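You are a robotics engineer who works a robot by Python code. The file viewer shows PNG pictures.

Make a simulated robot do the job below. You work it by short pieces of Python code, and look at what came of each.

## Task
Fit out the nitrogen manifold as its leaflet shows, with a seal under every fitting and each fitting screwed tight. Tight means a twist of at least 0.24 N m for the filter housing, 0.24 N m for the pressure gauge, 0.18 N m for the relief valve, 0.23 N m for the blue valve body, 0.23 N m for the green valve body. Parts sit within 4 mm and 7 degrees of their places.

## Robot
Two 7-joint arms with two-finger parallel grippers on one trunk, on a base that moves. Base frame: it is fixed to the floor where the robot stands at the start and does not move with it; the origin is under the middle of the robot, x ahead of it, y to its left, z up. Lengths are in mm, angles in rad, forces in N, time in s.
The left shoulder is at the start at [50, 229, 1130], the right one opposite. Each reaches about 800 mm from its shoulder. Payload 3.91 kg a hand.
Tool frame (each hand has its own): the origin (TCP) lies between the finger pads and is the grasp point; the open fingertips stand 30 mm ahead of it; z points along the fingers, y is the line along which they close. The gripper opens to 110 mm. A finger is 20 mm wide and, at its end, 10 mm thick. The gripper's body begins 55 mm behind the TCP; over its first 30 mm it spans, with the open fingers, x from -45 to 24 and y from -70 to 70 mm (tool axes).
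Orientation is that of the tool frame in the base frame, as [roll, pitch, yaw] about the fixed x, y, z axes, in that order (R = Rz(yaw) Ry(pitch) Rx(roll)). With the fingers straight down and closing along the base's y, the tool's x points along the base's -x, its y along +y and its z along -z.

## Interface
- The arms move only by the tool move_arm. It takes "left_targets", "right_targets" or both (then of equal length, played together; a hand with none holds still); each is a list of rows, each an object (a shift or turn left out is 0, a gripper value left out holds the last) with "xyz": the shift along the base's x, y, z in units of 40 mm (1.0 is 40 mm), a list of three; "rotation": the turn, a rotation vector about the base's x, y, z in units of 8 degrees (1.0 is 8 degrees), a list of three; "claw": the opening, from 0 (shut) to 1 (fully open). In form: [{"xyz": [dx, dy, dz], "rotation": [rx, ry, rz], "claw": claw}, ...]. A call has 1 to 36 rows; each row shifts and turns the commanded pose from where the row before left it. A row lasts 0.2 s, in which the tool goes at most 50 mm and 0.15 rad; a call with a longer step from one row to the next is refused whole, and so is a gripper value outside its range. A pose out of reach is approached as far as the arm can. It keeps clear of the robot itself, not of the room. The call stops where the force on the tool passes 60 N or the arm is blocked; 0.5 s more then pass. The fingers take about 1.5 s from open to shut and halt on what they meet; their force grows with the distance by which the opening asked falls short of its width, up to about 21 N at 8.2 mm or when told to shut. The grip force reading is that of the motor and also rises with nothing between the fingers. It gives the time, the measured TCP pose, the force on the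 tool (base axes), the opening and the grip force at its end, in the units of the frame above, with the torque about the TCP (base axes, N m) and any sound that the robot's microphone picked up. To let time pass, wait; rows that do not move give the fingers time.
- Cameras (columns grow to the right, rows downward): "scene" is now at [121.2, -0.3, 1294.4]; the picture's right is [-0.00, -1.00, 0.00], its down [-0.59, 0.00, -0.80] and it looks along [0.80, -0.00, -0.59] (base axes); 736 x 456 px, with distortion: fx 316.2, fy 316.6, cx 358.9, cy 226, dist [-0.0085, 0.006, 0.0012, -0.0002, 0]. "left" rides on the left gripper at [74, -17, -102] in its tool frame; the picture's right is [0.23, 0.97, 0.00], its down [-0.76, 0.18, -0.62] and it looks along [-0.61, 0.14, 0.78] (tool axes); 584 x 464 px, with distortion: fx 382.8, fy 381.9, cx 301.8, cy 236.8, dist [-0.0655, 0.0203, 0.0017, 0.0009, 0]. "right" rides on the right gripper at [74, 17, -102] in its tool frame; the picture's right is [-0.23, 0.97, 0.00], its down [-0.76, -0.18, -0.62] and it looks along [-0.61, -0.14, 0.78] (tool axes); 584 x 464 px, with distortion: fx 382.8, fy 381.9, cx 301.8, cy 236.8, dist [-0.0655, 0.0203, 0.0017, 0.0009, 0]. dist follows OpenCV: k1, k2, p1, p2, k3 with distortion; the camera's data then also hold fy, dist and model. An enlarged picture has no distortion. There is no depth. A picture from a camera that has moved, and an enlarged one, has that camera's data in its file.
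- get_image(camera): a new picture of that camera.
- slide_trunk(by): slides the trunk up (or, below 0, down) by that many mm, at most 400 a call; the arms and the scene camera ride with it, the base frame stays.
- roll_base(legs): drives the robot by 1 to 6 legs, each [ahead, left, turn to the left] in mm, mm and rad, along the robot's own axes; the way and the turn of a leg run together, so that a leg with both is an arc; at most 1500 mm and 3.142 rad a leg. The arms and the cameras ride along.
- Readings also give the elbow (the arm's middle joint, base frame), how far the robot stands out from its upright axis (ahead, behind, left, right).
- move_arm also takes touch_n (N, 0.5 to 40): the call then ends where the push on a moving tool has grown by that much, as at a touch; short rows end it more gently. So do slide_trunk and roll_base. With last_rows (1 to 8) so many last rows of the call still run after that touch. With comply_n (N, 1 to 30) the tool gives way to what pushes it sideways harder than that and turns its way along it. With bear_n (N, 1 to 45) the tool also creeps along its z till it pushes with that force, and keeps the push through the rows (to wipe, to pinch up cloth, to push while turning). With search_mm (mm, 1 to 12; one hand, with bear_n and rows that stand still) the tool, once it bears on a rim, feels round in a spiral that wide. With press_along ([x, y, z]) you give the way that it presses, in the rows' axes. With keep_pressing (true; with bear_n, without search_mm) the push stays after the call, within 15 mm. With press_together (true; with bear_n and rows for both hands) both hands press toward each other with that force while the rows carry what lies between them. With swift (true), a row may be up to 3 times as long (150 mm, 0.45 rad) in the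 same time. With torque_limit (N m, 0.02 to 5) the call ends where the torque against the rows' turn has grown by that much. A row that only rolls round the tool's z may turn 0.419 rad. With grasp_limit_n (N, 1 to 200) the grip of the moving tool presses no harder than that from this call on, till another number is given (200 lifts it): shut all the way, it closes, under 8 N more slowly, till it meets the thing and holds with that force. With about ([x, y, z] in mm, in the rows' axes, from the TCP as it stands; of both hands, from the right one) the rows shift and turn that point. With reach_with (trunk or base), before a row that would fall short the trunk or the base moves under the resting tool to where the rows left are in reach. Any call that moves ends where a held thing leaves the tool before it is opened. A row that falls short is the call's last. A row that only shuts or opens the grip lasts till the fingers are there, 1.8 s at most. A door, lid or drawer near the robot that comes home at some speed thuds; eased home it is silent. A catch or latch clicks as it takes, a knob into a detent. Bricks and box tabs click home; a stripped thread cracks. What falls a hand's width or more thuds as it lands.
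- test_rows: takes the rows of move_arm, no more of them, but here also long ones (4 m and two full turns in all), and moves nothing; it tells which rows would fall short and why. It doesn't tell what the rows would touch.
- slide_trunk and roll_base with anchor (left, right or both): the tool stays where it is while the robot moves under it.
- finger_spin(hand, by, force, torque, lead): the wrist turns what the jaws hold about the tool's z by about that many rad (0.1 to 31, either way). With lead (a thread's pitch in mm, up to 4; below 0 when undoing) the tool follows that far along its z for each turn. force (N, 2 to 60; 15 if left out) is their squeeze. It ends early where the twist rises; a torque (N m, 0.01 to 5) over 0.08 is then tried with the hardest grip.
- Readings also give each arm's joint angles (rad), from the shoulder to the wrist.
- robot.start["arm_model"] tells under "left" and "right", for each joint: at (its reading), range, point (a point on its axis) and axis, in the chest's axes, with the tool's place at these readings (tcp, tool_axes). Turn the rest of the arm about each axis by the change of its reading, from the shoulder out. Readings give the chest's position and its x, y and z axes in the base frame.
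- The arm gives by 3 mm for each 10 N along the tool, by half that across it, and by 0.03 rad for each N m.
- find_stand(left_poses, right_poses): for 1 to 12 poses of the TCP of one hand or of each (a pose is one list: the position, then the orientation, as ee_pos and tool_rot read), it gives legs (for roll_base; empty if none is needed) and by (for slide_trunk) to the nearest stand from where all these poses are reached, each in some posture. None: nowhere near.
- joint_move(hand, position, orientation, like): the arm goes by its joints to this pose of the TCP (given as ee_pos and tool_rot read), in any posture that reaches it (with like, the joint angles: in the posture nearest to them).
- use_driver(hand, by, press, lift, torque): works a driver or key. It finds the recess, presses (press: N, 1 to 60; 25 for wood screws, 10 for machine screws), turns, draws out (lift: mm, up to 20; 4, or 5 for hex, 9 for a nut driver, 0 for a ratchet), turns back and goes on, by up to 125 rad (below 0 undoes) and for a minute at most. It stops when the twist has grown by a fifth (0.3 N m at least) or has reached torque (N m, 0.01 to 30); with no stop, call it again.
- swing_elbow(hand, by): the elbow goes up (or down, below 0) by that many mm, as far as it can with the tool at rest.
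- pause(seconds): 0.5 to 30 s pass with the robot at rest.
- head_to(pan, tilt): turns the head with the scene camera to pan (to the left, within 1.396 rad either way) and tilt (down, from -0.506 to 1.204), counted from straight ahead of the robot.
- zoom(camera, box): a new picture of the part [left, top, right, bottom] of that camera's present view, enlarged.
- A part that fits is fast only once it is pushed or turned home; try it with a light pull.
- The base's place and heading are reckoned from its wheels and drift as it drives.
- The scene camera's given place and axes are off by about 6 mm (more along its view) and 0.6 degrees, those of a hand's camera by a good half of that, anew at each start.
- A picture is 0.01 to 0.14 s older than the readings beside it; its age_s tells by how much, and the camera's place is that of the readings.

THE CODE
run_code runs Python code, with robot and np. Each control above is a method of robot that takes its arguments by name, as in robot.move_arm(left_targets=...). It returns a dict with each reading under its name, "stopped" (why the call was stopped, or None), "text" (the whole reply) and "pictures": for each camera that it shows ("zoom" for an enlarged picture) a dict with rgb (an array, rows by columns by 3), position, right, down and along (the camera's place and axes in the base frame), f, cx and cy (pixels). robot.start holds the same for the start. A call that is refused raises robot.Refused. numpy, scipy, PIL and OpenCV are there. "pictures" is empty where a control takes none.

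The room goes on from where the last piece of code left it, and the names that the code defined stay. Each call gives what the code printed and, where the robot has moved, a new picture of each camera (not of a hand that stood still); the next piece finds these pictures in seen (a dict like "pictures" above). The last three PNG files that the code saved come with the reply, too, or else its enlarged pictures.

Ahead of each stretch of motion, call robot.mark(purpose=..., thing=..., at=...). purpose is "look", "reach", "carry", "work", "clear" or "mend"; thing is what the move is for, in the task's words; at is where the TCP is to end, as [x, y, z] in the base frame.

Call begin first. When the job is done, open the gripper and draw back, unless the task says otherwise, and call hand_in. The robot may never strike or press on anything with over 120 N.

Request:
begin()

```text
The code runs in /workdir/runs/start0.
t: 0.0
left_ee_pos: [316.2, 155.8, 1161.5]
left_tool_rot: [-3.139, 0.0, -3.141]
left_wrist_force: [0.5, -0.4, 0.4]
left_torque: [0.03, -0.03, 0.02]
left_opening: 110.1
left_gripper_force: 0.1
left_joint angles: [1.885, 0.723, -1.124, 2.039, -1.019, 2.011, -1.642]
left_elbow: [279.4, 417.9, 1216.0]
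right_ee_pos: [378.2, -174.9, 1092.7]
right_tool_rot: [-3.141, -0.002, 3.141]
right_wrist_force: [-0.8, 0.7, 0.1]
right_torque: [0.0, 0.0, -0.01]
right_opening: 110.2
right_gripper_force: 0.0
right_joint angles: [1.616, 0.756, -1.101, 1.99, -1.318, 2.011, -1.843]
right_elbow: [286.2, -430.4, 1150.3]
trunk travel left (down, up): [-350.0, 153.0]
robot x, y, heading: [-1.9, 1.8, -0.0]
stands out: [423.0, 295.0, 489.0, 497.0]
chest position: [0.5, -0.5, 1130.5]
chest axes: [[1.0, 0.0, 0.0], [0.0, 1.0, 0.0], [0.0, 0.0, 1.0]]
head pan, tilt: [-0.003, 0.637]
at 0 s; pictures: scene, right, left
```

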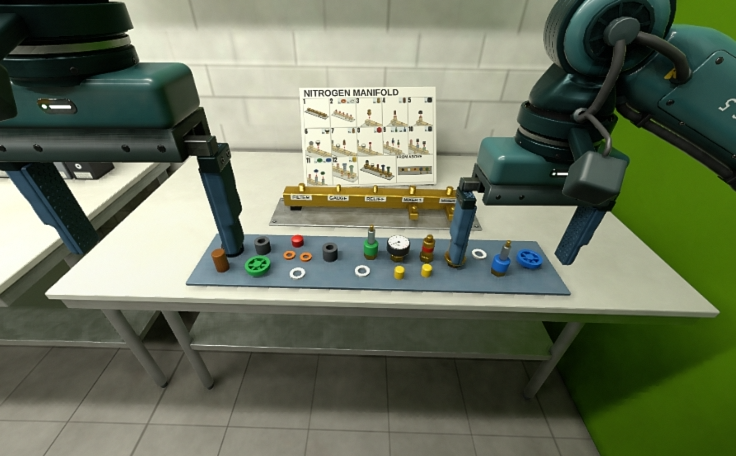

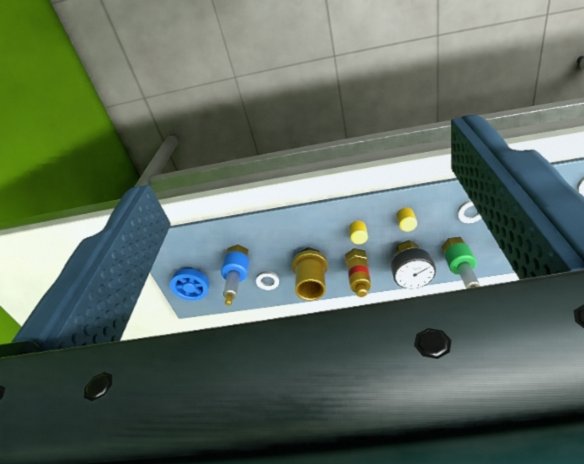

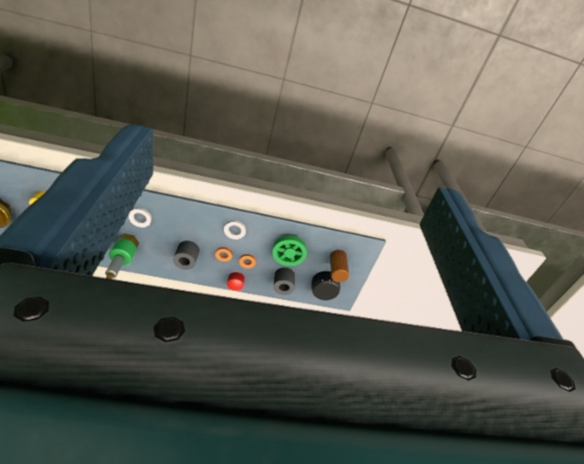

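```python
from PIL import Image
import cv2
def save(p,name): Image.fromarray(np.asarray(p['rgb']).astype(np.uint8)).save(name)
r=robot.zoom(camera='scene',box=[295,82,441,190]); print(r['text']); save(r['pictures']['zoom'],'z1.png')
r=robot.zoom(camera='scene',box=[265,175,485,235]); save(r['pictures']['zoom'],'z2.png')
r=robot.zoom(camera='scene',box=[190,215,400,300]); save(r['pictures']['zoom'],'z3.png')
print({k:v for k,v in r['pictures']['zoom'].items() if k!='rgb'}, r['pictures']['zoom']['rgb'].shape)
print(robot.start.keys()); print(robot.start['arm_model'])
```

```text
4.19 times; it has an f, cx and cy of its own
{'position': array([ 1.2120e+02, -3.0000e-01,  1.2944e+03]), 'right': array([-0.0041, -1.    ,  0.    ]), 'down': array([-0.5945,  0.0024, -0.8041]), 'along': array([ 0.8041, -0.0033, -0.5945]), 'f': 1106.8, 'cx': 592.0, 'cy': 117.3, 'age_s': 0.03} (454, 736, 3)
dict_keys(['stopped', 'text', 't', 'left_ee_pos', 'left_tool_rot', 'left_wrist_force', 'left_torque', 'left_opening', 'left_gripper_force', 'left_joint angles', 'left_elbow', 'right_ee_pos', 'right_tool_rot', 'right_wrist_force', 'right_torque', 'right_opening', 'right_gripper_force', 'right_joint angles', 'right_elbow', 'trunk travel left (down, up)', 'robot x, y, heading', 'stands out', 'chest position', 'chest axes', 'head pan, tilt', 'pictures', 'arm_model'])
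{'left': {'at': [1.88513, 0.72274, -1.12434, 2.03889, -1.01875, 2.00992, -1.64253], 'range': [[-1.15192, 2.96706], [-0.40143, 2.56563], [-2.56563, 2.56563], [0.03491, 2.51327], [-2.86234, 2.86234], [-2.00713, 2.00713], [-3.00197, 3.00197]], 'point': [[50.0, 164.6, 0.0], [50.0, 229.0, 0.0], [116.3, 290.5, 21.6], [279.8, 420.5, 83.8], [302.7, 339.6, 134.3], [316.0, 155.6, 221.3], [316.1, 155.5, 166.3]], 'axis': [[0.0, -1.0, 0.0], [-0.3092, 0.0, 0.951], [-0.7133, -0.6614, -0.232], [0.5505, -0.3239, -0.7694], [-0.0653, 0.9021, -0.4265], [0.9973, 0.0729, 0.0014], [-0.0015, 0.0013, 1.0]], 'slides': [False, False, False, False, False, False, False], 'tcp': [316.3, 155.3, 31.3], 'tool_axes': [[-1.0, -0.0012, -0.0015], [-0.0012, 1.0, -0.0013], [0.0015, -0.0013, -1.0]]}, 'right': {'at': [1.6167, 0.75573, -1.10095, 1.98968, -1.3186, 2.00992, -1.84272], 'range': [[-1.15192, 2.96706], [-0.40143, 2.56563], [-2.56563, 2.56563], [0.03491, 2.51327], [-2.86234, 2.86234], [-2.00713, 2.00713], [-3.00197, 3.00197]], 'point': [[50.0, -164.6, 0.0], [50.0, -229.0, 0.0], [117.6, -292.8, 3.1], [287.2, -428.6, 19.9], [328.6, -352.2, 65.3], [378.3, -174.3, 152.0], [378.3, -174.3, 97.0]], 'axis': [[0.0, -1.0, 0.0], [0.0458, 0.0, -0.9989], [0.7271, -0.6858, 0.0334], [-0.3511, -0.3296, 0.8764], [0.2433, 0.8718, 0.4252], [-0.9632, 0.2688, 0.0], [0.0, 0.0, -1.0]], 'slides': [False, False, False, False, False, False, False], 'tcp': [378.3, -174.3, -38.0], 'tool_axes': [[-1.0, 0.0002, 0.0], [0.0002, 1.0, 0.0], [0.0, 0.0, -1.0]]}}
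at 0 s; pictures: z1.png, z2.png, z3.png
```

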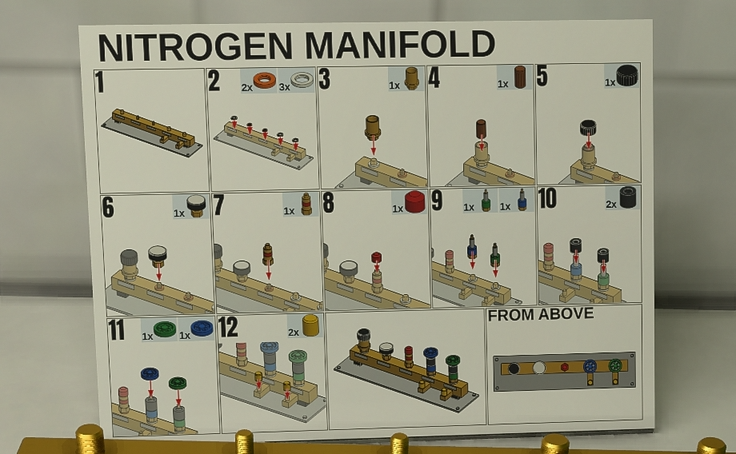

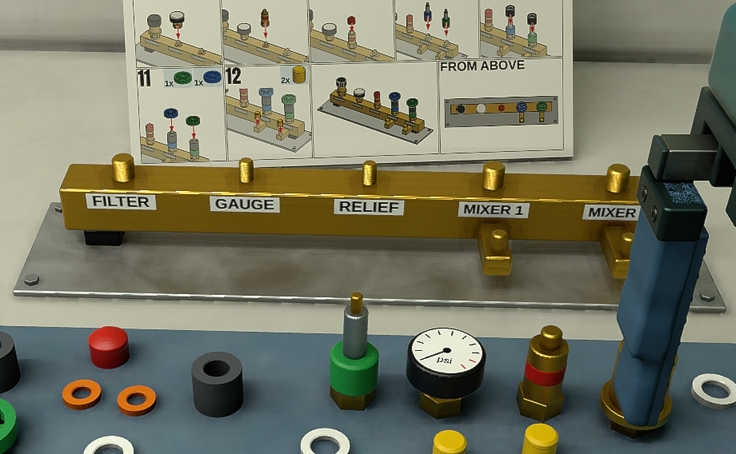

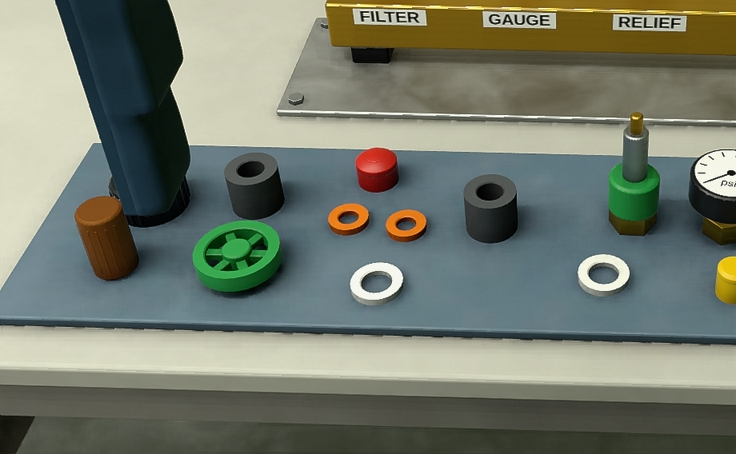

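```python
r=robot.zoom(camera='scene',box=[300,93,384,130]); print(r['text']); save(r['pictures']['zoom'],'z1.png')
r=robot.zoom(camera='scene',box=[356,93,440,157]); print(r['text']);save(r['pictures']['zoom'],'z2.png')
r=robot.zoom(camera='scene',box=[302,125,386,188]); save(r['pictures']['zoom'],'z3.png')
```

```text
8.74 times; it has an f, cx and cy of its own
7.07 times; it has an f, cx and cy of its own
at 0 s; pictures: z1.png, z2.png, z3.png
```

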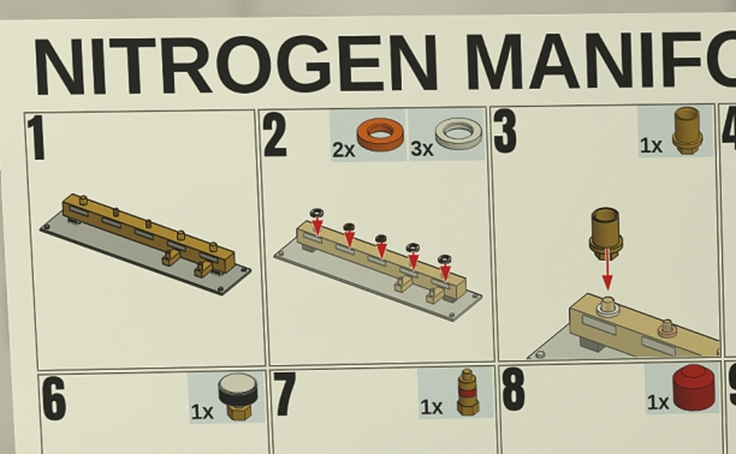

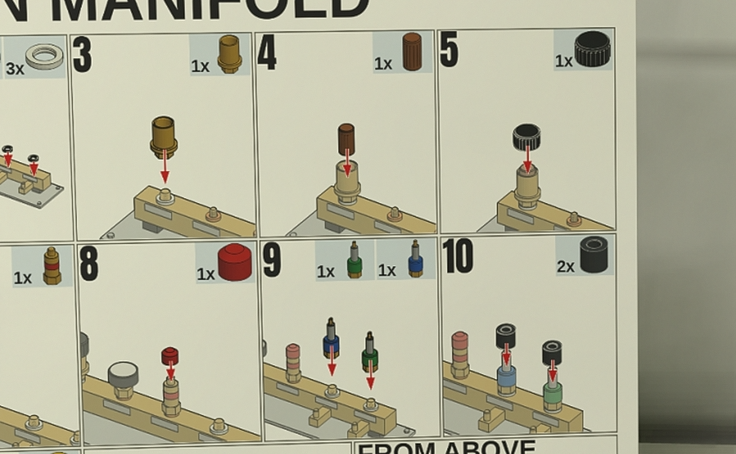

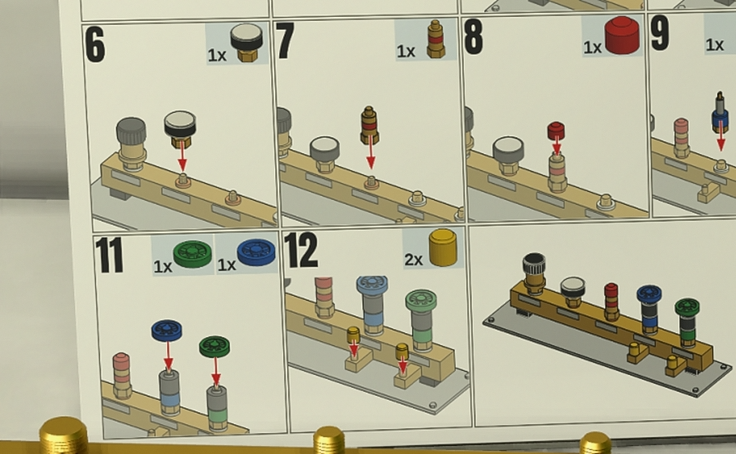

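```python
r=robot.zoom(camera='scene',box=[356,150,440,188]); print(r['text']); save(r['pictures']['zoom'],'z1.png')
r=robot.zoom(camera='scene',box=[350,215,460,290]); print(r['text']);save(r['pictures']['zoom'],'z2.png')
r=robot.zoom(camera='scene',box=[440,215,560,295]); save(r['pictures']['zoom'],'z3.png')
```

```text
8.75 times; it has an f, cx and cy of its own
6.06 times; it has an f, cx and cy of its own
at 0 s; pictures: z1.png, z2.png, z3.png
```

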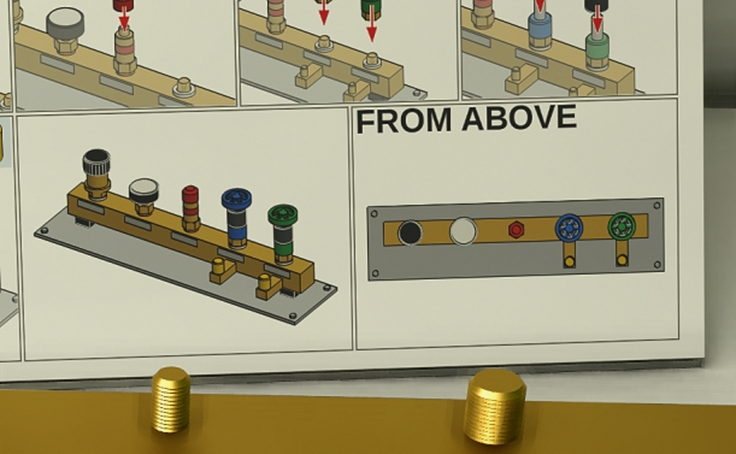

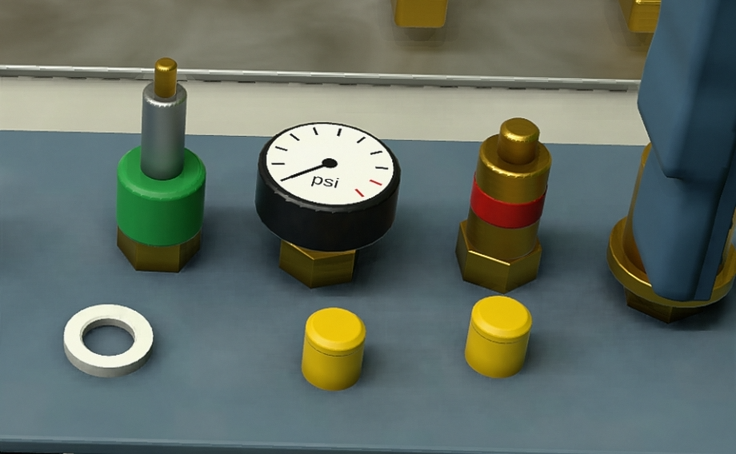

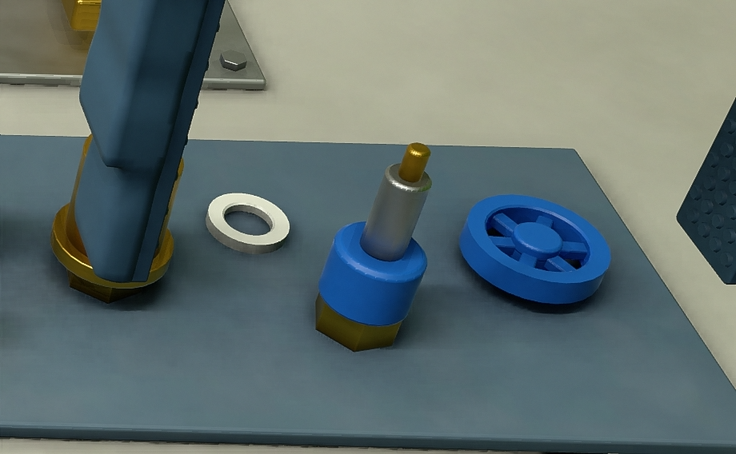

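```python
import pickle
from scipy.spatial.transform import Rotation as Rot
np.set_printoptions(precision=2,suppress=True,linewidth=160)
P={}
def Z(cam,box,name=None,key=None):
    r=robot.zoom(camera=cam,box=[int(b) for b in box]); p=r['pictures']['zoom']
    if name: save(p,name)
    if key: P[key]=p
    return p
a=Z('right',[150,200,340,330],'z1.png','r0a')
b=Z('right',[320,180,510,310],'z2.png','r0b')
c=Z('left',[190,200,370,320],'z3.png','l0a')
d=Z('left',[80,180,260,300],None,'l0b')
for p in (a,b,c): print({k:v for k,v in p.items() if k!='rgb'},p['rgb'].shape)
for cam in ('scene','left','right'):
    p=robot.start['pictures'][cam]; print({k:v for k,v in p.items() if k!='rgb'},p['rgb'].shape)
```

```text
{'position': array([ 303. , -156.3, 1193.8]), 'right': array([ 0.23,  0.97, -0.  ]), 'down': array([ 0.76, -0.18,  0.62]), 'along': array([ 0.61, -0.14, -0.78]), 'f': 1162.8, 'cx': 467.5, 'cy': 144.2, 'age_s': 0.038} (462, 584, 3)
{'position': array([ 303. , -156.3, 1193.8]), 'right': array([ 0.23,  0.97, -0.  ]), 'down': array([ 0.76, -0.18,  0.62]), 'along': array([ 0.61, -0.14, -0.78]), 'f': 1152.8, 'cx': -54.9, 'cy': 206.5, 'age_s': 0.038} (462, 584, 3)
{'position': array([ 242.6,  139.6, 1262.2]), 'right': array([-0.23,  0.97,  0.  ]), 'down': array([0.76, 0.18, 0.62]), 'along': array([ 0.61,  0.14, -0.78]), 'f': 1233.8, 'cx': 363.3, 'cy': 155.4, 'age_s': 0.023} (462, 584, 3)
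{'position': array([ 121.2,   -0.3, 1294.4]), 'right': array([-0., -1.,  0.]), 'down': array([-0.59,  0.  , -0.8 ]), 'along': array([ 0.8 , -0.  , -0.59]), 'f': 316.2, 'cx': 358.9, 'cy': 226.0, 'fy': 316.6, 'dist': array([-0.01,  0.01,  0.  , -0.  ,  0.  ]), 'model': 'radial', 'age_s': 0.03} (456, 736, 3)
{'position': array([ 242.6,  139.6, 1262.2]), 'right': array([-0.23,  0.97,  0.  ]), 'down': array([0.76, 0.18, 0.62]), 'along': array([ 0.61,  0.14, -0.78]), 'f': 382.8, 'cx': 301.8, 'cy': 236.8, 'fy': 381.9, 'dist': array([-0.07,  0.02,  0.  ,  0.  ,  0.  ]), 'model': 'radial', 'age_s': 0.023} (464, 584, 3)
{'position': array([ 303. , -156.3, 1193.8]), 'right': array([ 0.23,  0.97, -0.  ]), 'down': array([ 0.76, -0.18,  0.62]), 'along': array([ 0.61, -0.14, -0.78]), 'f': 382.8, 'cx': 301.8, 'cy': 236.8, 'fy': 381.9, 'dist': array([-0.07,  0.02,  0.  ,  0.  ,  0.  ]), 'model': 'radial', 'age_s': 0.038} (464, 584, 3)
at 0 s; pictures: z1.png, z2.png, z3.png
```

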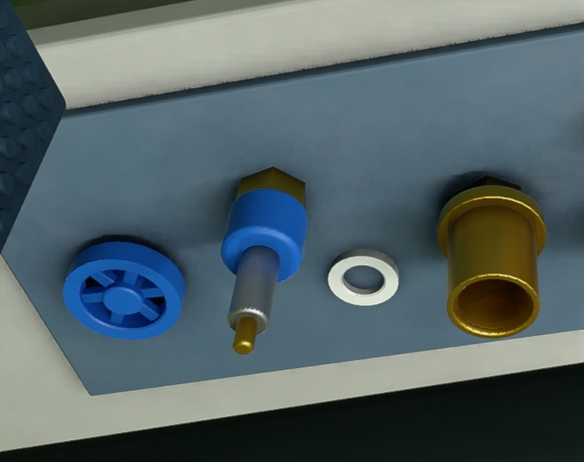

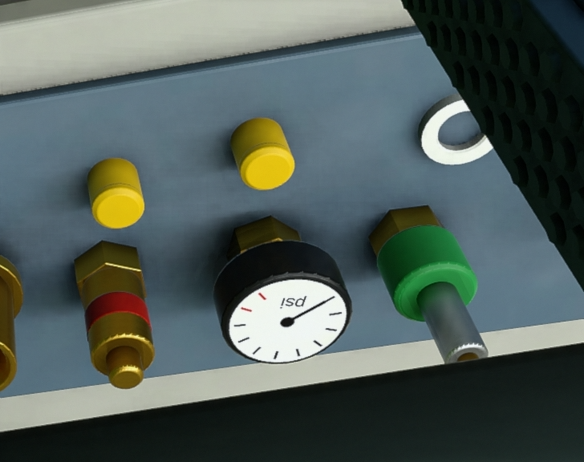

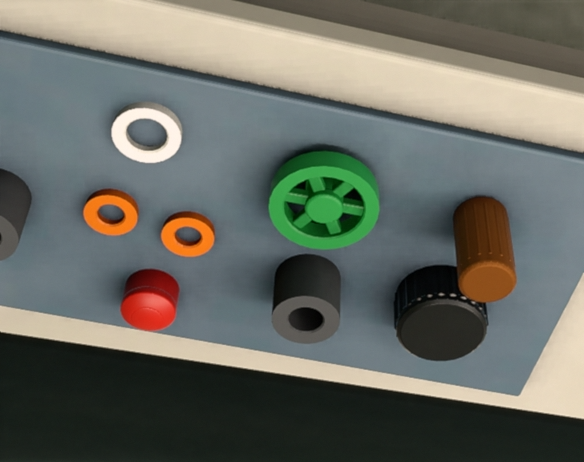

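```python
def ray(p,u,v):
    if 'dist' in p:
        K=np.array([[p['f'],0,p['cx']],[0,p.get('fy',p['f']),p['cy']],[0,0,1]])
        x,y=cv2.undistortPoints(np.array([[[u,v]]],float),K,np.array(p['dist'],float))[0,0]
    else:
        x=(u-p['cx'])/p['f']; y=(v-p['cy'])/p['f']
    d=np.array(p['along'])+x*np.array(p['right'])+y*np.array(p['down'])
    return np.array(p['position'],float),d/np.linalg.norm(d)
def proj(p,X):
    X=np.atleast_2d(np.array(X,float))-np.array(p['position'])
    c=np.stack([X@np.array(p['right']),X@np.array(p['down']),X@np.array(p['along'])],1)
    if 'dist' in p:
        K=np.array([[p['f'],0,p['cx']],[0,p.get('fy',p['f']),p['cy']],[0,0,1]])
        uv=cv2.projectPoints(c,np.zeros(3),np.zeros(3),K,np.array(p['dist'],float))[0][:,0]
    else:
        uv=np.stack([p['f']*c[:,0]/c[:,2]+p['cx'],p['f']*c[:,1]/c[:,2]+p['cy']],1)
    return uv if len(uv)>1 else uv[0]
def atz(p,u,v,z):
    o,d=ray(p,u,v); return o+d*(z-o[2])/d[2]
def tri(*obs):
    A=np.zeros((3,3));b=np.zeros(3);R=[]
    for p,u,v in obs:
        o,d=ray(p,u,v); M=np.eye(3)-np.outer(d,d); A+=M;b+=M@o;R.append((o,M))
    X=np.linalg.solve(A,b); return X,[round(float(np.linalg.norm(M@(X-o))),2) for o,M in R]
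s1=Z('scene',[190,215,400,300],None,'s0a')
s2=Z('scene',[350,215,460,290],None,'s0b')
s3=Z('scene',[440,215,560,295],None,'s0c')
s4=Z('scene',[265,175,485,235],None,'s0m')
print('white1',tri((s1,377,281),(P['l0a'],146,134)))
print('or1',tri((s1,405,223),(P['l0a'],110,214)))
print('or2',tri((s1,348,217),(P['l0a'],187,236)))
print('red',tri((s1,377,158),(P['l0a'],149,309)))
print('gw',tri((s1,236,248),(P['l0a'],324,208)))
print('sl',tri((s1,252,168),(P['l0a'],306,319)))
print('el',tri((s1,98,210),(P['l0a'],487,281)))
print('matcorner',tri((s1,94,144),(P['l0a'],520,395)))
print('white3',tri((s3,248,219),(P['r0a'],363,280)))
print('bw',tri((s3,537,237),(P['r0a'],123,299)))
print('bv',tri((s3,418,149),(P['r0a'],243,348)))
print('matcorner',tri((s3,575,150),(P['r0a'],91,395)))
print('gauge',tri((s2,330,163),(P['r0b'],287,322)))
print('relief',tri((s2,519,129),(P['r0b'],126,377)))
print('y1',tri((s2,335,327),(P['r0b'],267,168)))
print('y2',tri((s2,500,315),(P['r0b'],118,208)))
print('white2',tri((s2,109,337),(P['r0b'],460,132)))
save(P['l0b'],'z1.png')
```

```text
white1 (array([582.06, 122.22, 836.7 ]), [0.7, 0.7])
or1 (array([629.3 , 111.92, 839.42]), [0.82, 0.82])
or2 (array([635.15, 147.91, 839.15]), [0.74, 0.74])
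red (array([678.08, 136.04, 849.59]), [0.85, 0.85])
gw (array([593.08, 203.87, 852.39]), [0.42, 0.42])
sl (array([654.94, 208.31, 861.2 ]), [0.13, 0.13])
el (array([592.73, 275.89, 881.92]), [0.23, 0.23])
matcorner (array([709.76, 332.14, 837.57]), [0.36, 0.36])
white3 (array([ 709.35, -303.7 ,  770.48]), [3.33, 3.33])
bw (array([ 684.58, -419.4 ,  781.64]), [5.61, 5.61])
bv (array([ 670.69, -343.39,  841.7 ]), [3.29, 3.29])
matcorner (array([ 805.32, -506.86,  730.56]), [4.75, 4.75])
gauge (array([669.93, -92.49, 842.86]), [1.1, 1.1])
relief (array([ 678.79, -163.11,  851.53]), [1.23, 1.23])
y1 (array([608.63, -90.64, 816.55]), [2.72, 2.72])
y2 (array([ 622.04, -152.55,  809.04]), [2.97, 2.97])
white2 (array([616.73, -10.63, 804.73]), [2.09, 2.09])
at 0 s; pictures: z1.png
```

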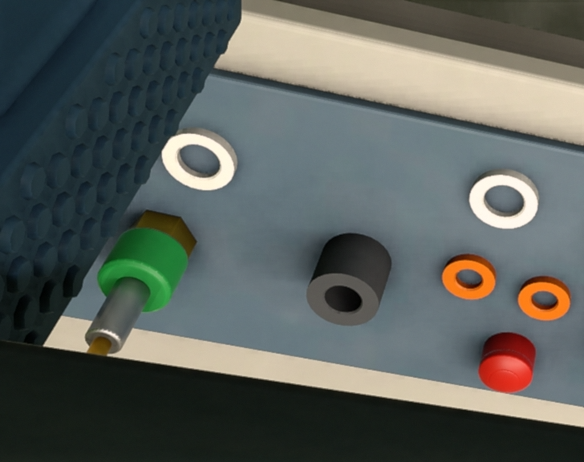

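```python
print('white2 L-R',tri((P['l0b'],199,161),(P['r0b'],460,132)), tri((P['l0b'],199,161),(s2,109,337)))
for z in (830,):
    print('plate',atz(s4,13,293,z+4),atz(s4,724,308,z+4),atz(s4,52,203,z+4))
    print('foot',atz(s4,86,245,z+4),atz(s4,121,246,z+4))
sp=robot.start['pictures']['scene']
print('table front',atz(sp,47,294,828),atz(sp,718,314,828),atz(sp,360,303,828))
for z in (870,880,890,900):
    print(z,[atz(s4,u,v,z) for u,v in [(123,176),(247,178),(369,181),(493,185),(617,188)]], atz(s4,62,192,z))
down=[np.pi,0,np.pi]
L=[[590,275,860]+down,[610,0,850]+down,[820,200,900]+down,[820,200,1020]+down,[820,0,980]+down]
Rr=[[620,-360,850]+down,[600,0,850]+down,[820,-200,1000]+down,[820,0,980]+down]
r=robot.find_stand(left_poses=L,right_poses=Rr); print(r['text'])
```

```text
white2 L-R (array([606.12, -16.06, 816.71]), [1.13, 1.13]) (array([592.96,  -9.89, 832.58]), [1.37, 1.37])
plate [750.29 219.07 834.  ] [ 729.81 -299.4   834.  ] [877.26 215.13 834.  ]
foot [813.93 176.06 834.  ] [812.4  148.35 834.  ]
table front [535.58 599.01 828.  ] [ 483.9  -650.63  828.  ] [510.59  -3.96 828.  ]
870 [array([859.28, 149.54, 870.  ]), array([855.7 ,  50.15, 870.  ]), array([850.57, -46.98, 870.  ]), array([ 843.93, -144.59,  870.  ]), array([ 838.89, -241.41,  870.  ])] [834.56 193.68 870.  ]
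880 [array([841.89, 146.01, 880.  ]), array([838.39,  48.96, 880.  ]), array([833.38, -45.88, 880.  ]), array([ 826.9 , -141.19,  880.  ]), array([ 821.98, -235.73,  880.  ])] [817.76 189.11 880.  ]
890 [array([824.5 , 142.48, 890.  ]), array([821.08,  47.77, 890.  ]), array([816.2 , -44.78, 890.  ]), array([ 809.87, -137.79,  890.  ]), array([ 805.07, -230.04,  890.  ])] [800.95 184.54 890.  ]
900 [array([807.11, 138.95, 900.  ]), array([803.78,  46.58, 900.  ]), array([799.01, -43.68, 900.  ]), array([ 792.84, -134.39,  900.  ]), array([ 788.16, -224.36,  900.  ])] [784.14 179.97 900.  ]
legs: [[300.0, 0.0, 0.0]]
by: 0.0
at 0 s; pictures: scene
```

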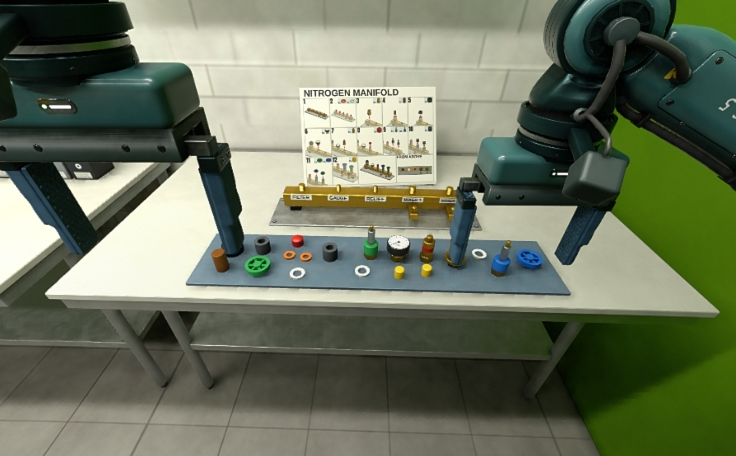

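```python
print('legs',atz(sp,210,388,0),atz(sp,529,396,0), atz(sp,163,385,0))
for z in (100,150,200,250): print(z,atz(sp,194,348,z),atz(sp,550,358,z))
print('floor at picture bottom',atz(sp,360,455,0))
p=Z('scene',[130,280,620,456],'z1.png')
p=robot.start['pictures']['left']; save(p,'z2.png')
print(atz(p,412,212,0),atz(p,388,148,0))
p=robot.start['pictures']['right']; print(atz(p,172,137,0))
for dx in (200,230,260,300):
    L=[[590-dx,275,860]+down,[582-dx,122,860]+down,[595-dx,-10,860]+down,[822-dx,142,920]+down,[822-dx,142,1040]+down,[816-dx,-45,1000]+down]
    Rr=[[620-dx,-360,850]+down,[595-dx,-10,860]+down,[805-dx,-230,1040]+down,[805-dx,-230,920]+down,[820-dx,48,980]+down,[824-dx,142,980]+down]
    r=robot.find_stand(left_poses=L,right_poses=Rr); print(dx,r['text'].replace('\n',' '))
```

```text
legs [766.83 603.59   0.  ] [ 729.62 -682.58    0.  ] [779.96 801.33   0.  ]
100 [883.42 686.15 100.  ] [ 832.27 -781.26  100.  ]
150 [851.51 657.41 150.  ] [ 802.5  -748.56  150.  ]
200 [819.6  628.68 200.  ] [ 772.74 -715.87  200.  ]
250 [787.69 599.94 250.  ] [ 742.97 -683.18  250.  ]
floor at picture bottom [532.76  -5.97   0.  ]
[996.99 771.49   0.  ] [755.67 576.04   0.  ]
[ 714.22 -696.64    0.  ]
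200 legs: [[150.0, 75.0, 0.0]] by: 100.0
230 legs: [[150.0, -75.0, 0.0], [0.0, 0.0, 0.262]] by: 100.0
260 legs: [[75.0, 75.0, 0.0]] by: 100.0
300 legs: [[75.0, 75.0, 0.0]] by: 100.0
at 0 s; pictures: scene, z1.png, z2.png
```

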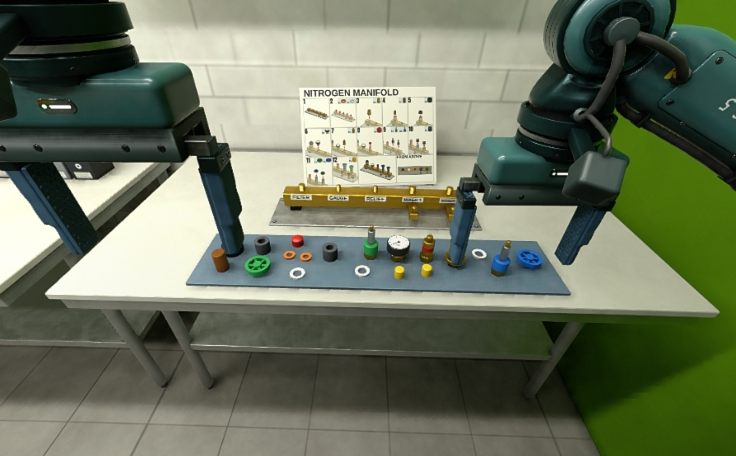

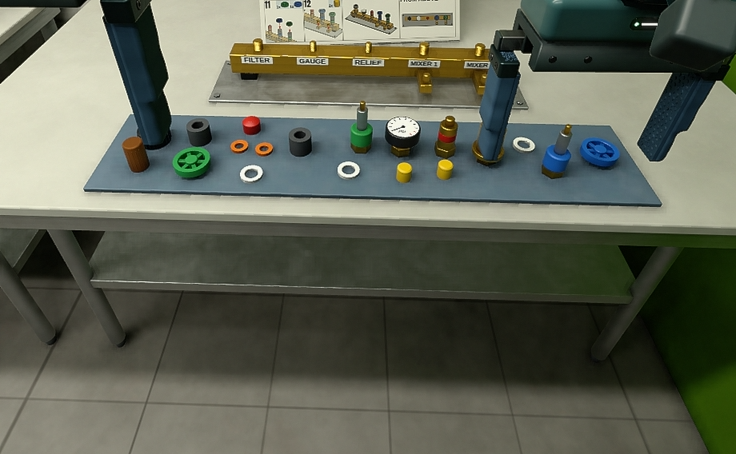

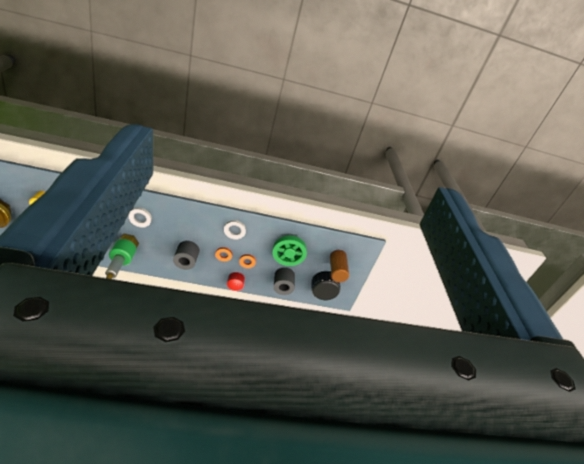

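```python
AM=robot.start['arm_model']
from scipy.optimize import least_squares
def fk(hand,q,full=False):
    m=AM[hand]; R=np.eye(3); t=np.zeros(3); pts=[]
    for i in range(7):
        a=np.array(m['axis'][i]); a=a/np.linalg.norm(a); p=np.array(m['point'][i])
        pts.append(R@p+t)
        Ri=Rot.from_rotvec(a*(q[i]-m['at'][i])).as_matrix()
        t=R@(p-Ri@p)+t; R=R@Ri
    T=np.array(m['tool_axes']).T
    if full: return R@np.array(m['tcp'])+t, R@T, pts
    return R@np.array(m['tcp'])+t, R@T
R0=np.diag([-1.,1,-1])
def Rdown(yaw): return Rot.from_euler('z',yaw).as_matrix()@R0
def ik(hand,pos,R,q0=None):
    m=AM[hand]; rg=np.array(m['range']); q0=np.array(m['at'] if q0 is None else q0); q0=np.clip(q0,rg[:,0]+.02,rg[:,1]-.02)
    def f(q):
        p,Rq=fk(hand,q); return np.r_[p-pos,200*Rot.from_matrix(Rq@R.T).as_rotvec(),0.3*(q-q0)]
    s=least_squares(f,q0,bounds=(rg[:,0]+.01,rg[:,1]-.01),max_nfev=60); return s.x,np.linalg.norm(s.fun[:6])
for h in ('left','right'):
    p=np.array(AM[h]['point']); print(np.linalg.norm(p[3]-p[1]),np.linalg.norm(p[5]-p[3]),np.linalg.norm(p[5]-p[1]))
print(np.linalg.norm(fk('left',[1.885,0.723,-1.124,0.2,-1.019,2.011,-1.642],True)[2][5]-np.array([50,229,0])))
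T={'left':[(593,276,865),(582,122,865),(593,204,865),(822,142,920),(822,142,1010),(816,-45,990),(810,-138,1000),(805,-230,1000),(805,-230,1030)],
   'right':[(615,-360,865),(593,-10,865),(630,60,865),(593,204,865),(655,208,865),(822,142,930),(822,142,980),(805,-230,1020)]}
for dx,dy,dz in [(300,0,0),(300,0,100),(330,-30,60),(330,-30,120),(360,-30,100)]:
    print(dx,dy,dz)
    for h in T:
        print('  ',h,[round(ik(h,np.array(t)-[dx,dy,1130+dz],Rdown(0))[1],1) for t in T[h]])
```

```text
310.6488853995778 300.6471353597103 353.7191682677092
310.6445074357504 300.6960425413012 365.89203325571333
610.9327290058802
300 0 0
   left [np.float64(0.0), np.float64(0.0), np.float64(0.0), np.float64(0.0), np.float64(0.0), np.float64(0.0), np.float64(0.0), np.float64(49.6), np.float64(51.4)]
   right [np.float64(0.0), np.float64(0.0), np.float64(0.0), np.float64(0.0), np.float64(1.2), np.float64(2.1), np.float64(2.9), np.float64(0.0)]
300 0 100
   left [np.float64(0.0), np.float64(0.0), np.float64(0.0), np.float64(0.0), np.float64(0.0), np.float64(0.0), np.float64(0.0), np.float64(49.1), np.float64(48.4)]
   right [np.float64(0.0), np.float64(0.0), np.float64(0.0), np.float64(0.0), np.float64(6.0), np.float64(8.1), np.float64(3.8), np.float64(0.0)]
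330 -30 60
   left [np.float64(0.0), np.float64(0.0), np.float64(0.0), np.float64(0.0), np.float64(0.0), np.float64(0.0), np.float64(0.0), np.float64(18.9), np.float64(19.2)]
   right [np.float64(0.0), np.float64(0.0), np.float64(0.0), np.float64(19.3), np.float64(22.3), np.float64(9.3), np.float64(7.3), np.float64(0.0)]
330 -30 120
   left [np.float64(0.0), np.float64(0.0), np.float64(0.0), np.float64(0.0), np.float64(0.0), np.float64(0.0), np.float64(0.0), np.float64(20.3), np.float64(19.2)]
   right [np.float64(0.0), np.float64(0.0), np.float64(0.0), np.float64(18.6), np.float64(25.2), np.float64(14.7), np.float64(9.9), np.float64(0.0)]
360 -30 100
   left [np.float64(0.0), np.float64(0.0), np.float64(0.0), np.float64(0.0), np.float64(0.0), np.float64(0.0), np.float64(0.0), np.float64(10.5), np.float64(10.0)]
   right [np.float64(0.0), np.float64(0.0), np.float64(0.0), np.float64(19.3), np.float64(22.0), np.float64(1.4), np.float64(0.0), np.float64(0.0)]
at 0 s; pictures: none, as the robot has not moved
```

```python
def Rof(rpy): return Rot.from_euler('xyz',rpy).as_matrix()
S=dict(robot.start)
def G(cam):
    r=robot.get_image(camera=cam); return r['pictures'][cam],r
def ZO(cam,X,half=30,name=None,full=None,minw=None):
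    p=full if full is not None else G(cam)[0]
    u,v=proj(p,X); d=(np.array(X)-p['position'])@p['along']; H,W=p['rgb'].shape[:2]
    h=max(half*p['f']/d,H/12 if minw is None else minw); w=h*W/H
    l=int(round(np.clip(u-w,0,max(W-2*w,0)))); t=int(round(np.clip(v-h,0,max(H-2*h,0))))
    z=robot.zoom(camera=cam,box=[l,t,min(W,int(round(l+2*w))),min(H,int(round(t+2*h)))])['pictures']['zoom']
    z['cam']=cam
    if name: save(z,name)
    return z
sp,r=G('scene'); print(r.keys())
zz=833
OB={'w1':atz(s1,377,281,zz+4),'o1':atz(s1,405,223,zz+4),'o2':atz(s1,348,217,zz+4),'red':atz(s1,377,158,zz+16),'gw':atz(s1,236,248,zz+18),
'sl1':atz(s1,252,168,zz+26),'sl2':atz(s1,490,189,zz+26),'el':atz(s1,98,210,zz+46),'cap':atz(P['l0a'],441,328,zz+25),'w2':atz(s2,109,337,zz+4),'w3':atz(s3,248,219,zz+4),
'gv':atz(s2,159,250,zz),'gauge':atz(s2,318,266,zz),'rel':atz(s2,498,270,zz),'y1':atz(s2,332,368,zz),'y2':atz(s2,495,355,zz),'hous':atz(s3,112,277,zz),'bv':atz(s3,359,322,zz),'bw':atz(s3,537,237,zz+18)}
for i,(u,v) in enumerate([(123,176),(247,178),(369,181),(493,185),(617,188)]): OB['s%d'%(i+1)]=atz(s4,u,v,890)
for k in OB: print(k,OB[k])
V0={}
for cam in ('scene','left','right'):
    f,_=G(cam); H,W=f['rgb'].shape[:2]
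    for k,X in OB.items():
        u,v=proj(f,X)
        if 10<u<W-10 and 10<v<(H-10 if cam=='scene' else 320): V0[cam,k]=ZO(cam,X+[0,0,5],30,full=f)
print(len(V0))
save(V0['scene','s1'],'z1.png');save(V0['scene','s4'],'z2.png');save(V0['scene','o1'],'z3.png')
print({k:list(v) if hasattr(v,'__len__') else v for k,v in V0['scene','s1'].items() if k!='rgb'})
```

```text
dict_keys(['stopped', 'text', 'taken', 'pictures'])
w1 [580.87 122.35 837.  ]
o1 [630.88 112.73 837.  ]
o2 [636.57 148.78 837.  ]
red [680.05 136.05 849.  ]
gw [594.03 204.62 851.  ]
sl1 [657.84 209.36 859.  ]
sl2 [636.98  59.64 859.  ]
el [595.78 277.89 879.  ]
cap [649.58 272.13 858.  ]
w2 [586.66  -9.26 837.  ]
w3 [ 638.23 -264.36  837.  ]
gv [634.73 -27.83 833.  ]
gauge [626.04 -84.   833.  ]
rel [ 623.69 -147.53  833.  ]
y1 [575.8  -83.62 833.  ]
y2 [ 581.64 -139.12  833.  ]
hous [ 610.47 -205.93  833.  ]
bv [ 586.54 -289.45  833.  ]
bw [ 612.02 -359.41  851.  ]
s1 [824.5  142.48 890.  ]
s2 [821.08  47.77 890.  ]
s3 [816.2  -44.78 890.  ]
s4 [ 809.87 -137.79  890.  ]
s5 [ 805.07 -230.04  890.  ]
50
{'position': [np.float64(121.2), np.float64(-0.3), np.float64(1294.4)], 'right': [np.float64(-0.0041), np.float64(-1.0), np.float64(0.0)], 'down': [np.float64(-0.5945), np.float64(0.0024), np.float64(-0.8041)], 'along': [np.float64(0.8041), np.float64(-0.0033), np.float64(-0.5945)], 'f': 1887.8, 'cx': 711.2, 'cy': 454.3, 'age_s': 0.03, 'cam': ['s', 'c', 'e', 'n', 'e']}
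at 0 s; pictures: z1.png, z2.png, z3.png
```

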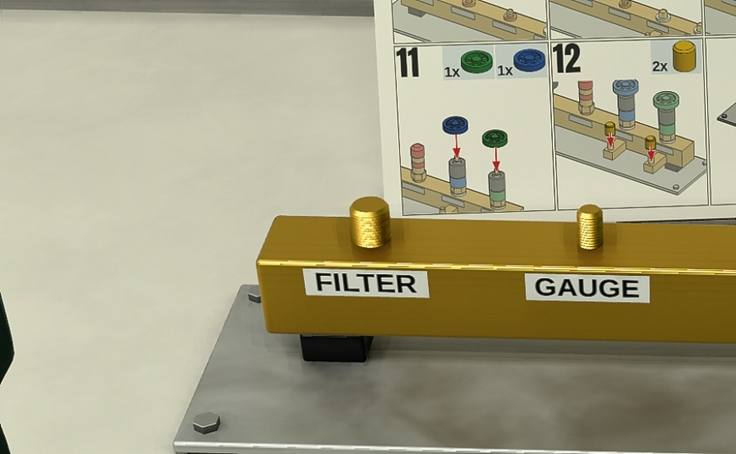

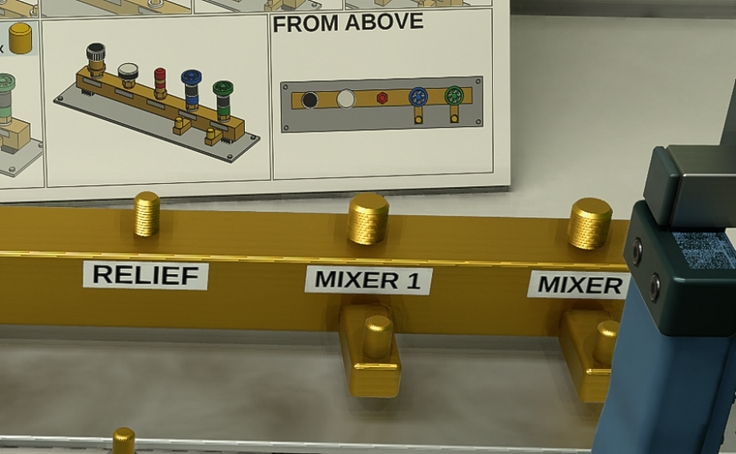

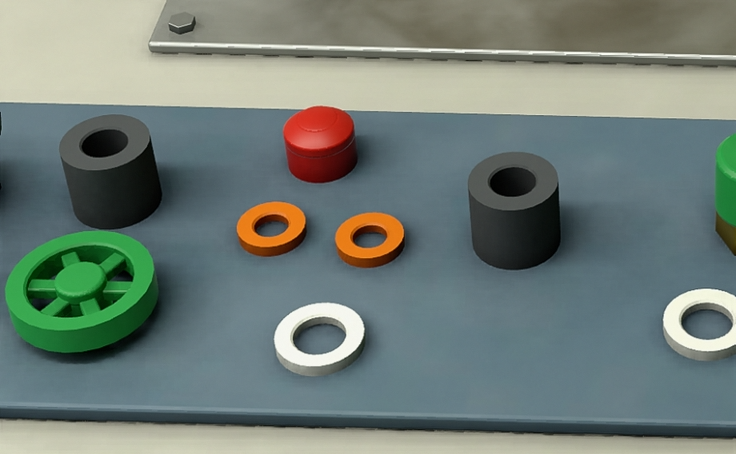

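```python
robot.mark(purpose='look',thing='table edge and parts of the nitrogen manifold',at=[316,156,1161])
r=robot.head_to(pan=0.0,tilt=1.05); print(r['text'])
```

```text
t: 1.3
left_ee_pos: [316.2, 155.8, 1161.5]
left_tool_rot: [-3.139, 0.0, -3.141]
left_wrist_force: [-0.6, -0.2, 0.1]
left_torque: [0.0, 0.0, 0.01]
left_opening: 110.1
left_gripper_force: 0.0
left_joint angles: [1.885, 0.723, -1.124, 2.039, -1.019, 2.011, -1.642]
left_elbow: [281.2, 422.0, 1213.4]
right_ee_pos: [378.2, -174.9, 1092.7]
right_tool_rot: [-3.141, -0.002, 3.141]
right_wrist_force: [-0.8, -0.3, -0.6]
right_torque: [0.01, -0.02, -0.04]
right_opening: 110.2
right_gripper_force: 0.0
right_joint angles: [1.616, 0.756, -1.101, 1.99, -1.319, 2.011, -1.843]
right_elbow: [286.2, -430.4, 1150.3]
trunk travel left (down, up): [-350.0, 153.0]
robot x, y, heading: [-1.9, 1.8, -0.0]
stands out: [423.0, 295.0, 489.0, 497.0]
chest position: [0.5, -0.5, 1130.5]
chest axes: [[1.0, 0.0, 0.0], [0.0, 1.0, 0.0], [0.0, 0.0, 1.0]]
head pan, tilt: [-0.002, 1.051]
at 1 s; pictures: scene
```

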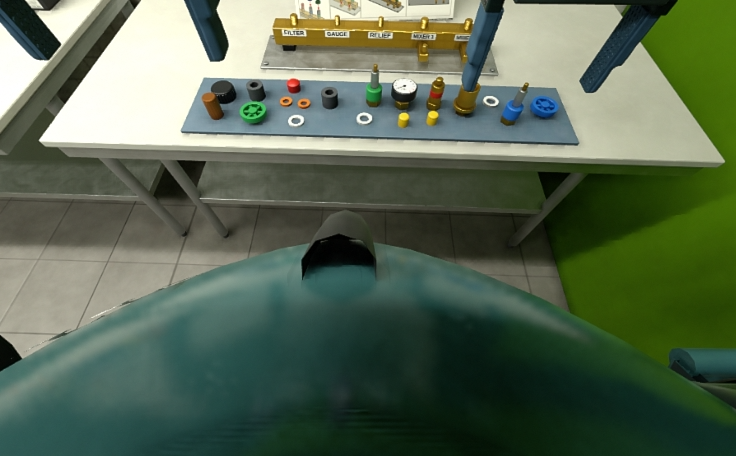

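```python
f,_=G('scene'); print({k:v for k,v in f.items() if k!='rgb'})
for k,X in OB.items():
    V0['scene2',k]=ZO('scene',X+[0,0,15],30,full=f)
save(V0['scene2','hous'],'z1.png');save(V0['scene2','cap'],'z2.png');save(V0['scene2','bw'],'z3.png')
print(ray(f,340,211),ray(f,420,255))
```

```text
{'position': array([  98.7,   -0.1, 1260.6]), 'right': array([-0., -1.,  0.]), 'down': array([-0.87,  0.  , -0.5 ]), 'along': array([ 0.5 , -0.  , -0.87]), 'f': 316.2, 'cx': 358.9, 'cy': 226.0, 'fy': 316.6, 'dist': array([-0.01,  0.01,  0.  , -0.  ,  0.  ]), 'model': 'radial', 'age_s': 0.04}
(array([  98.7,   -0.1, 1260.6]), array([ 0.54,  0.06, -0.84])) (array([  98.7,   -0.1, 1260.6]), array([ 0.41, -0.19, -0.89]))
at 1 s; pictures: z1.png, z2.png, z3.png
```

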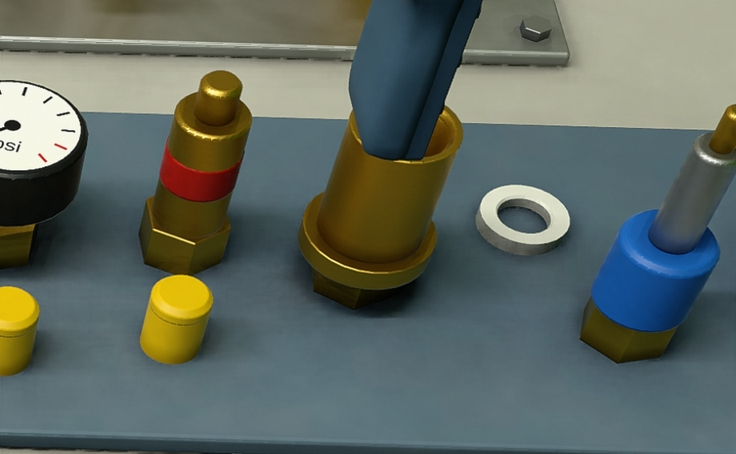

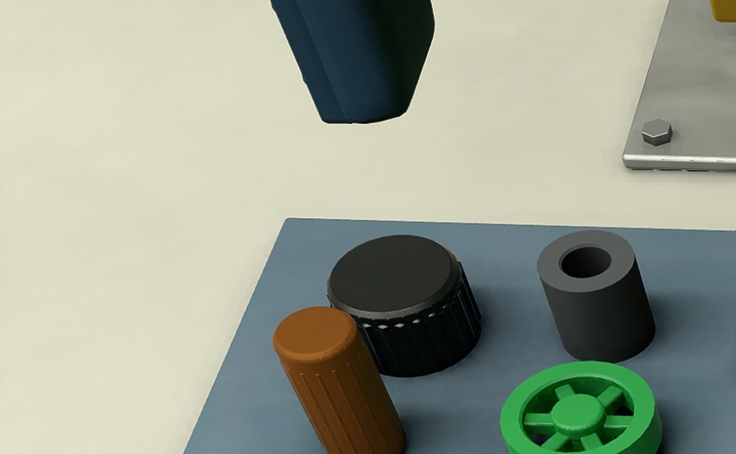

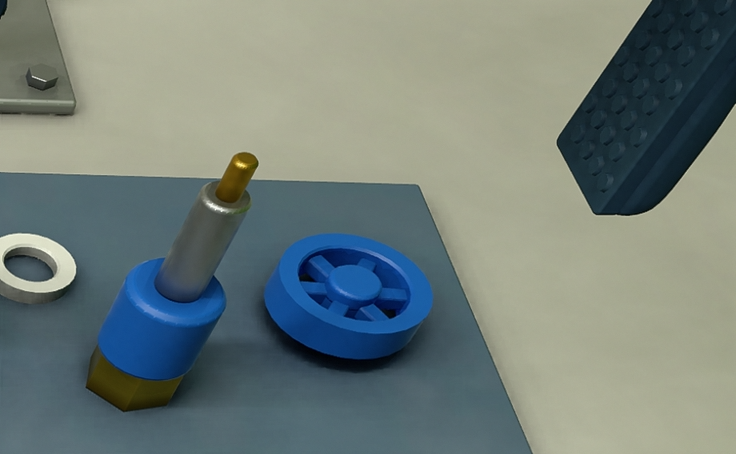

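```python
S=r if 'left_ee_pos' in r else S
def rows_between(p0,Ra,p1,Rb,n):
    dp=(np.array(p1)-p0)/n/40; dr=Rot.from_matrix(Rb@Ra.T).as_rotvec()/n/np.radians(8)
    return [{'xyz':dp.tolist(),'rotation':dr.tolist()} for _ in range(n)]
def test(hand,wps,off=(0,0,0)):
    p=np.array(S[hand+'_ee_pos'],float); R=Rof(S[hand+'_tool_rot']); rows=[]
    for w in wps:
        q=np.array(w[:3],float)-off; Rn=Rdown(w[3] if len(w)>3 else 0)
        rows+=rows_between(p,R,q,Rn,1); p,R=q,Rn
    return robot.test_rows(**{hand+'_targets':rows})['text']
for off in [(300,0,0),(320,0,0),(320,0,60),(340,0,40)]:
    print('OFF',off)
    print(' L',test('left',[(582,122,960),(582,122,862),(582,122,980),(822,142,1010),(822,142,915),(822,142,1010),(596,278,865),(637,60,960),(637,60,862),(816,-45,1010),(810,-138,1010)],off))
    print(' R',test('right',[(587,-9,960),(587,-9,862),(587,-9,970),(805,-230,1020),(576,-84,862),(612,-359,862),(700,-100,990),(822,142,990),(822,142,930),(700,100,990),(594,204,960),(594,204,865)],off))
```

```text
OFF (300, 0, 0)
 L every row is in reach
 R right hand would fall short: row 11, 12 (row 11: the arm would meet the other arm; short by 101.0 mm and 0.0 rad; another posture of the arm reaches the last pose; with reach_with the robot looks for a place from which the rows are in reach)
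OFF (320, 0, 0)
 L every row is in reach
 R right hand would fall short: row 11, 12 (row 11: the arm would meet the other arm; short by 133.0 mm and 0.0 rad; another posture of the arm reaches the last pose; with reach_with the robot looks for a place from which the rows are in reach)
OFF (320, 0, 60)
 L every row is in reach
 R right hand would fall short: row 11 (row 11: the arm would meet the other arm; short by 120.0 mm and 0.0 rad; another posture of the arm reaches the last pose; with reach_with the robot looks for a place from which the rows are in reach)
OFF (340, 0, 40)
 L left hand would fall short: row 1, 3 (row 1: joint 4 at its end (1 is at the shoulder); short by 11.0 mm and 0.0 rad; another posture of the arm reaches the last pose; with reach_with the robot looks for a place from which the rows are in reach)
 R right hand would fall short: row 10, 11, 12 (row 10: the arm would meet the other arm; short by 7.0 mm and 0.0 rad; another posture of the arm reaches the last pose; with reach_with the robot looks for a place from which the rows are in reach)
at 1 s; pictures: scene
```

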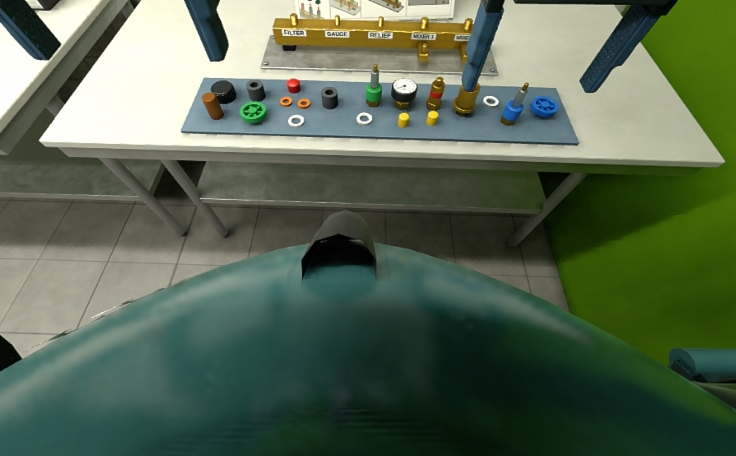

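```python
robot.mark(purpose='reach',thing='seals and fittings on the mat',at=[631,156,1161])
r=robot.roll_base(legs=[[315,0,0]]); S=r; print(r['text'])
```

```text
t: 3.5
left_ee_pos: [632.8, 156.6, 1161.9]
left_tool_rot: [-3.138, 0.003, 3.138]
left_wrist_force: [-0.3, -0.4, -0.1]
left_torque: [-0.02, -0.05, 0.02]
left_opening: 110.1
left_gripper_force: 0.1
left_joint angles: [1.885, 0.723, -1.124, 2.039, -1.019, 2.011, -1.642]
left_elbow: [601.7, 421.2, 1214.7]
right_ee_pos: [694.0, -174.0, 1092.6]
right_tool_rot: [-3.142, 0.0, 3.138]
right_wrist_force: [0.7, 0.0, 1.1]
right_torque: [-0.01, 0.0, 0.02]
right_opening: 110.2
right_gripper_force: 0.0
right_joint angles: [1.616, 0.756, -1.101, 1.99, -1.318, 2.011, -1.843]
right_elbow: [602.4, -429.5, 1151.6]
trunk travel left (down, up): [-350.0, 153.0]
robot x, y, heading: [315.0, -0.8, -0.006]
stands out: [423.0, 295.0, 489.0, 497.0]
chest position: [315.7, 2.4, 1130.2]
chest axes: [[1.0, -0.0037, 0.0006], [0.0037, 1.0, -0.0001], [-0.0006, 0.0001, 1.0]]
head pan, tilt: [-0.002, 1.051]
at 4 s; pictures: scene, right, left
```

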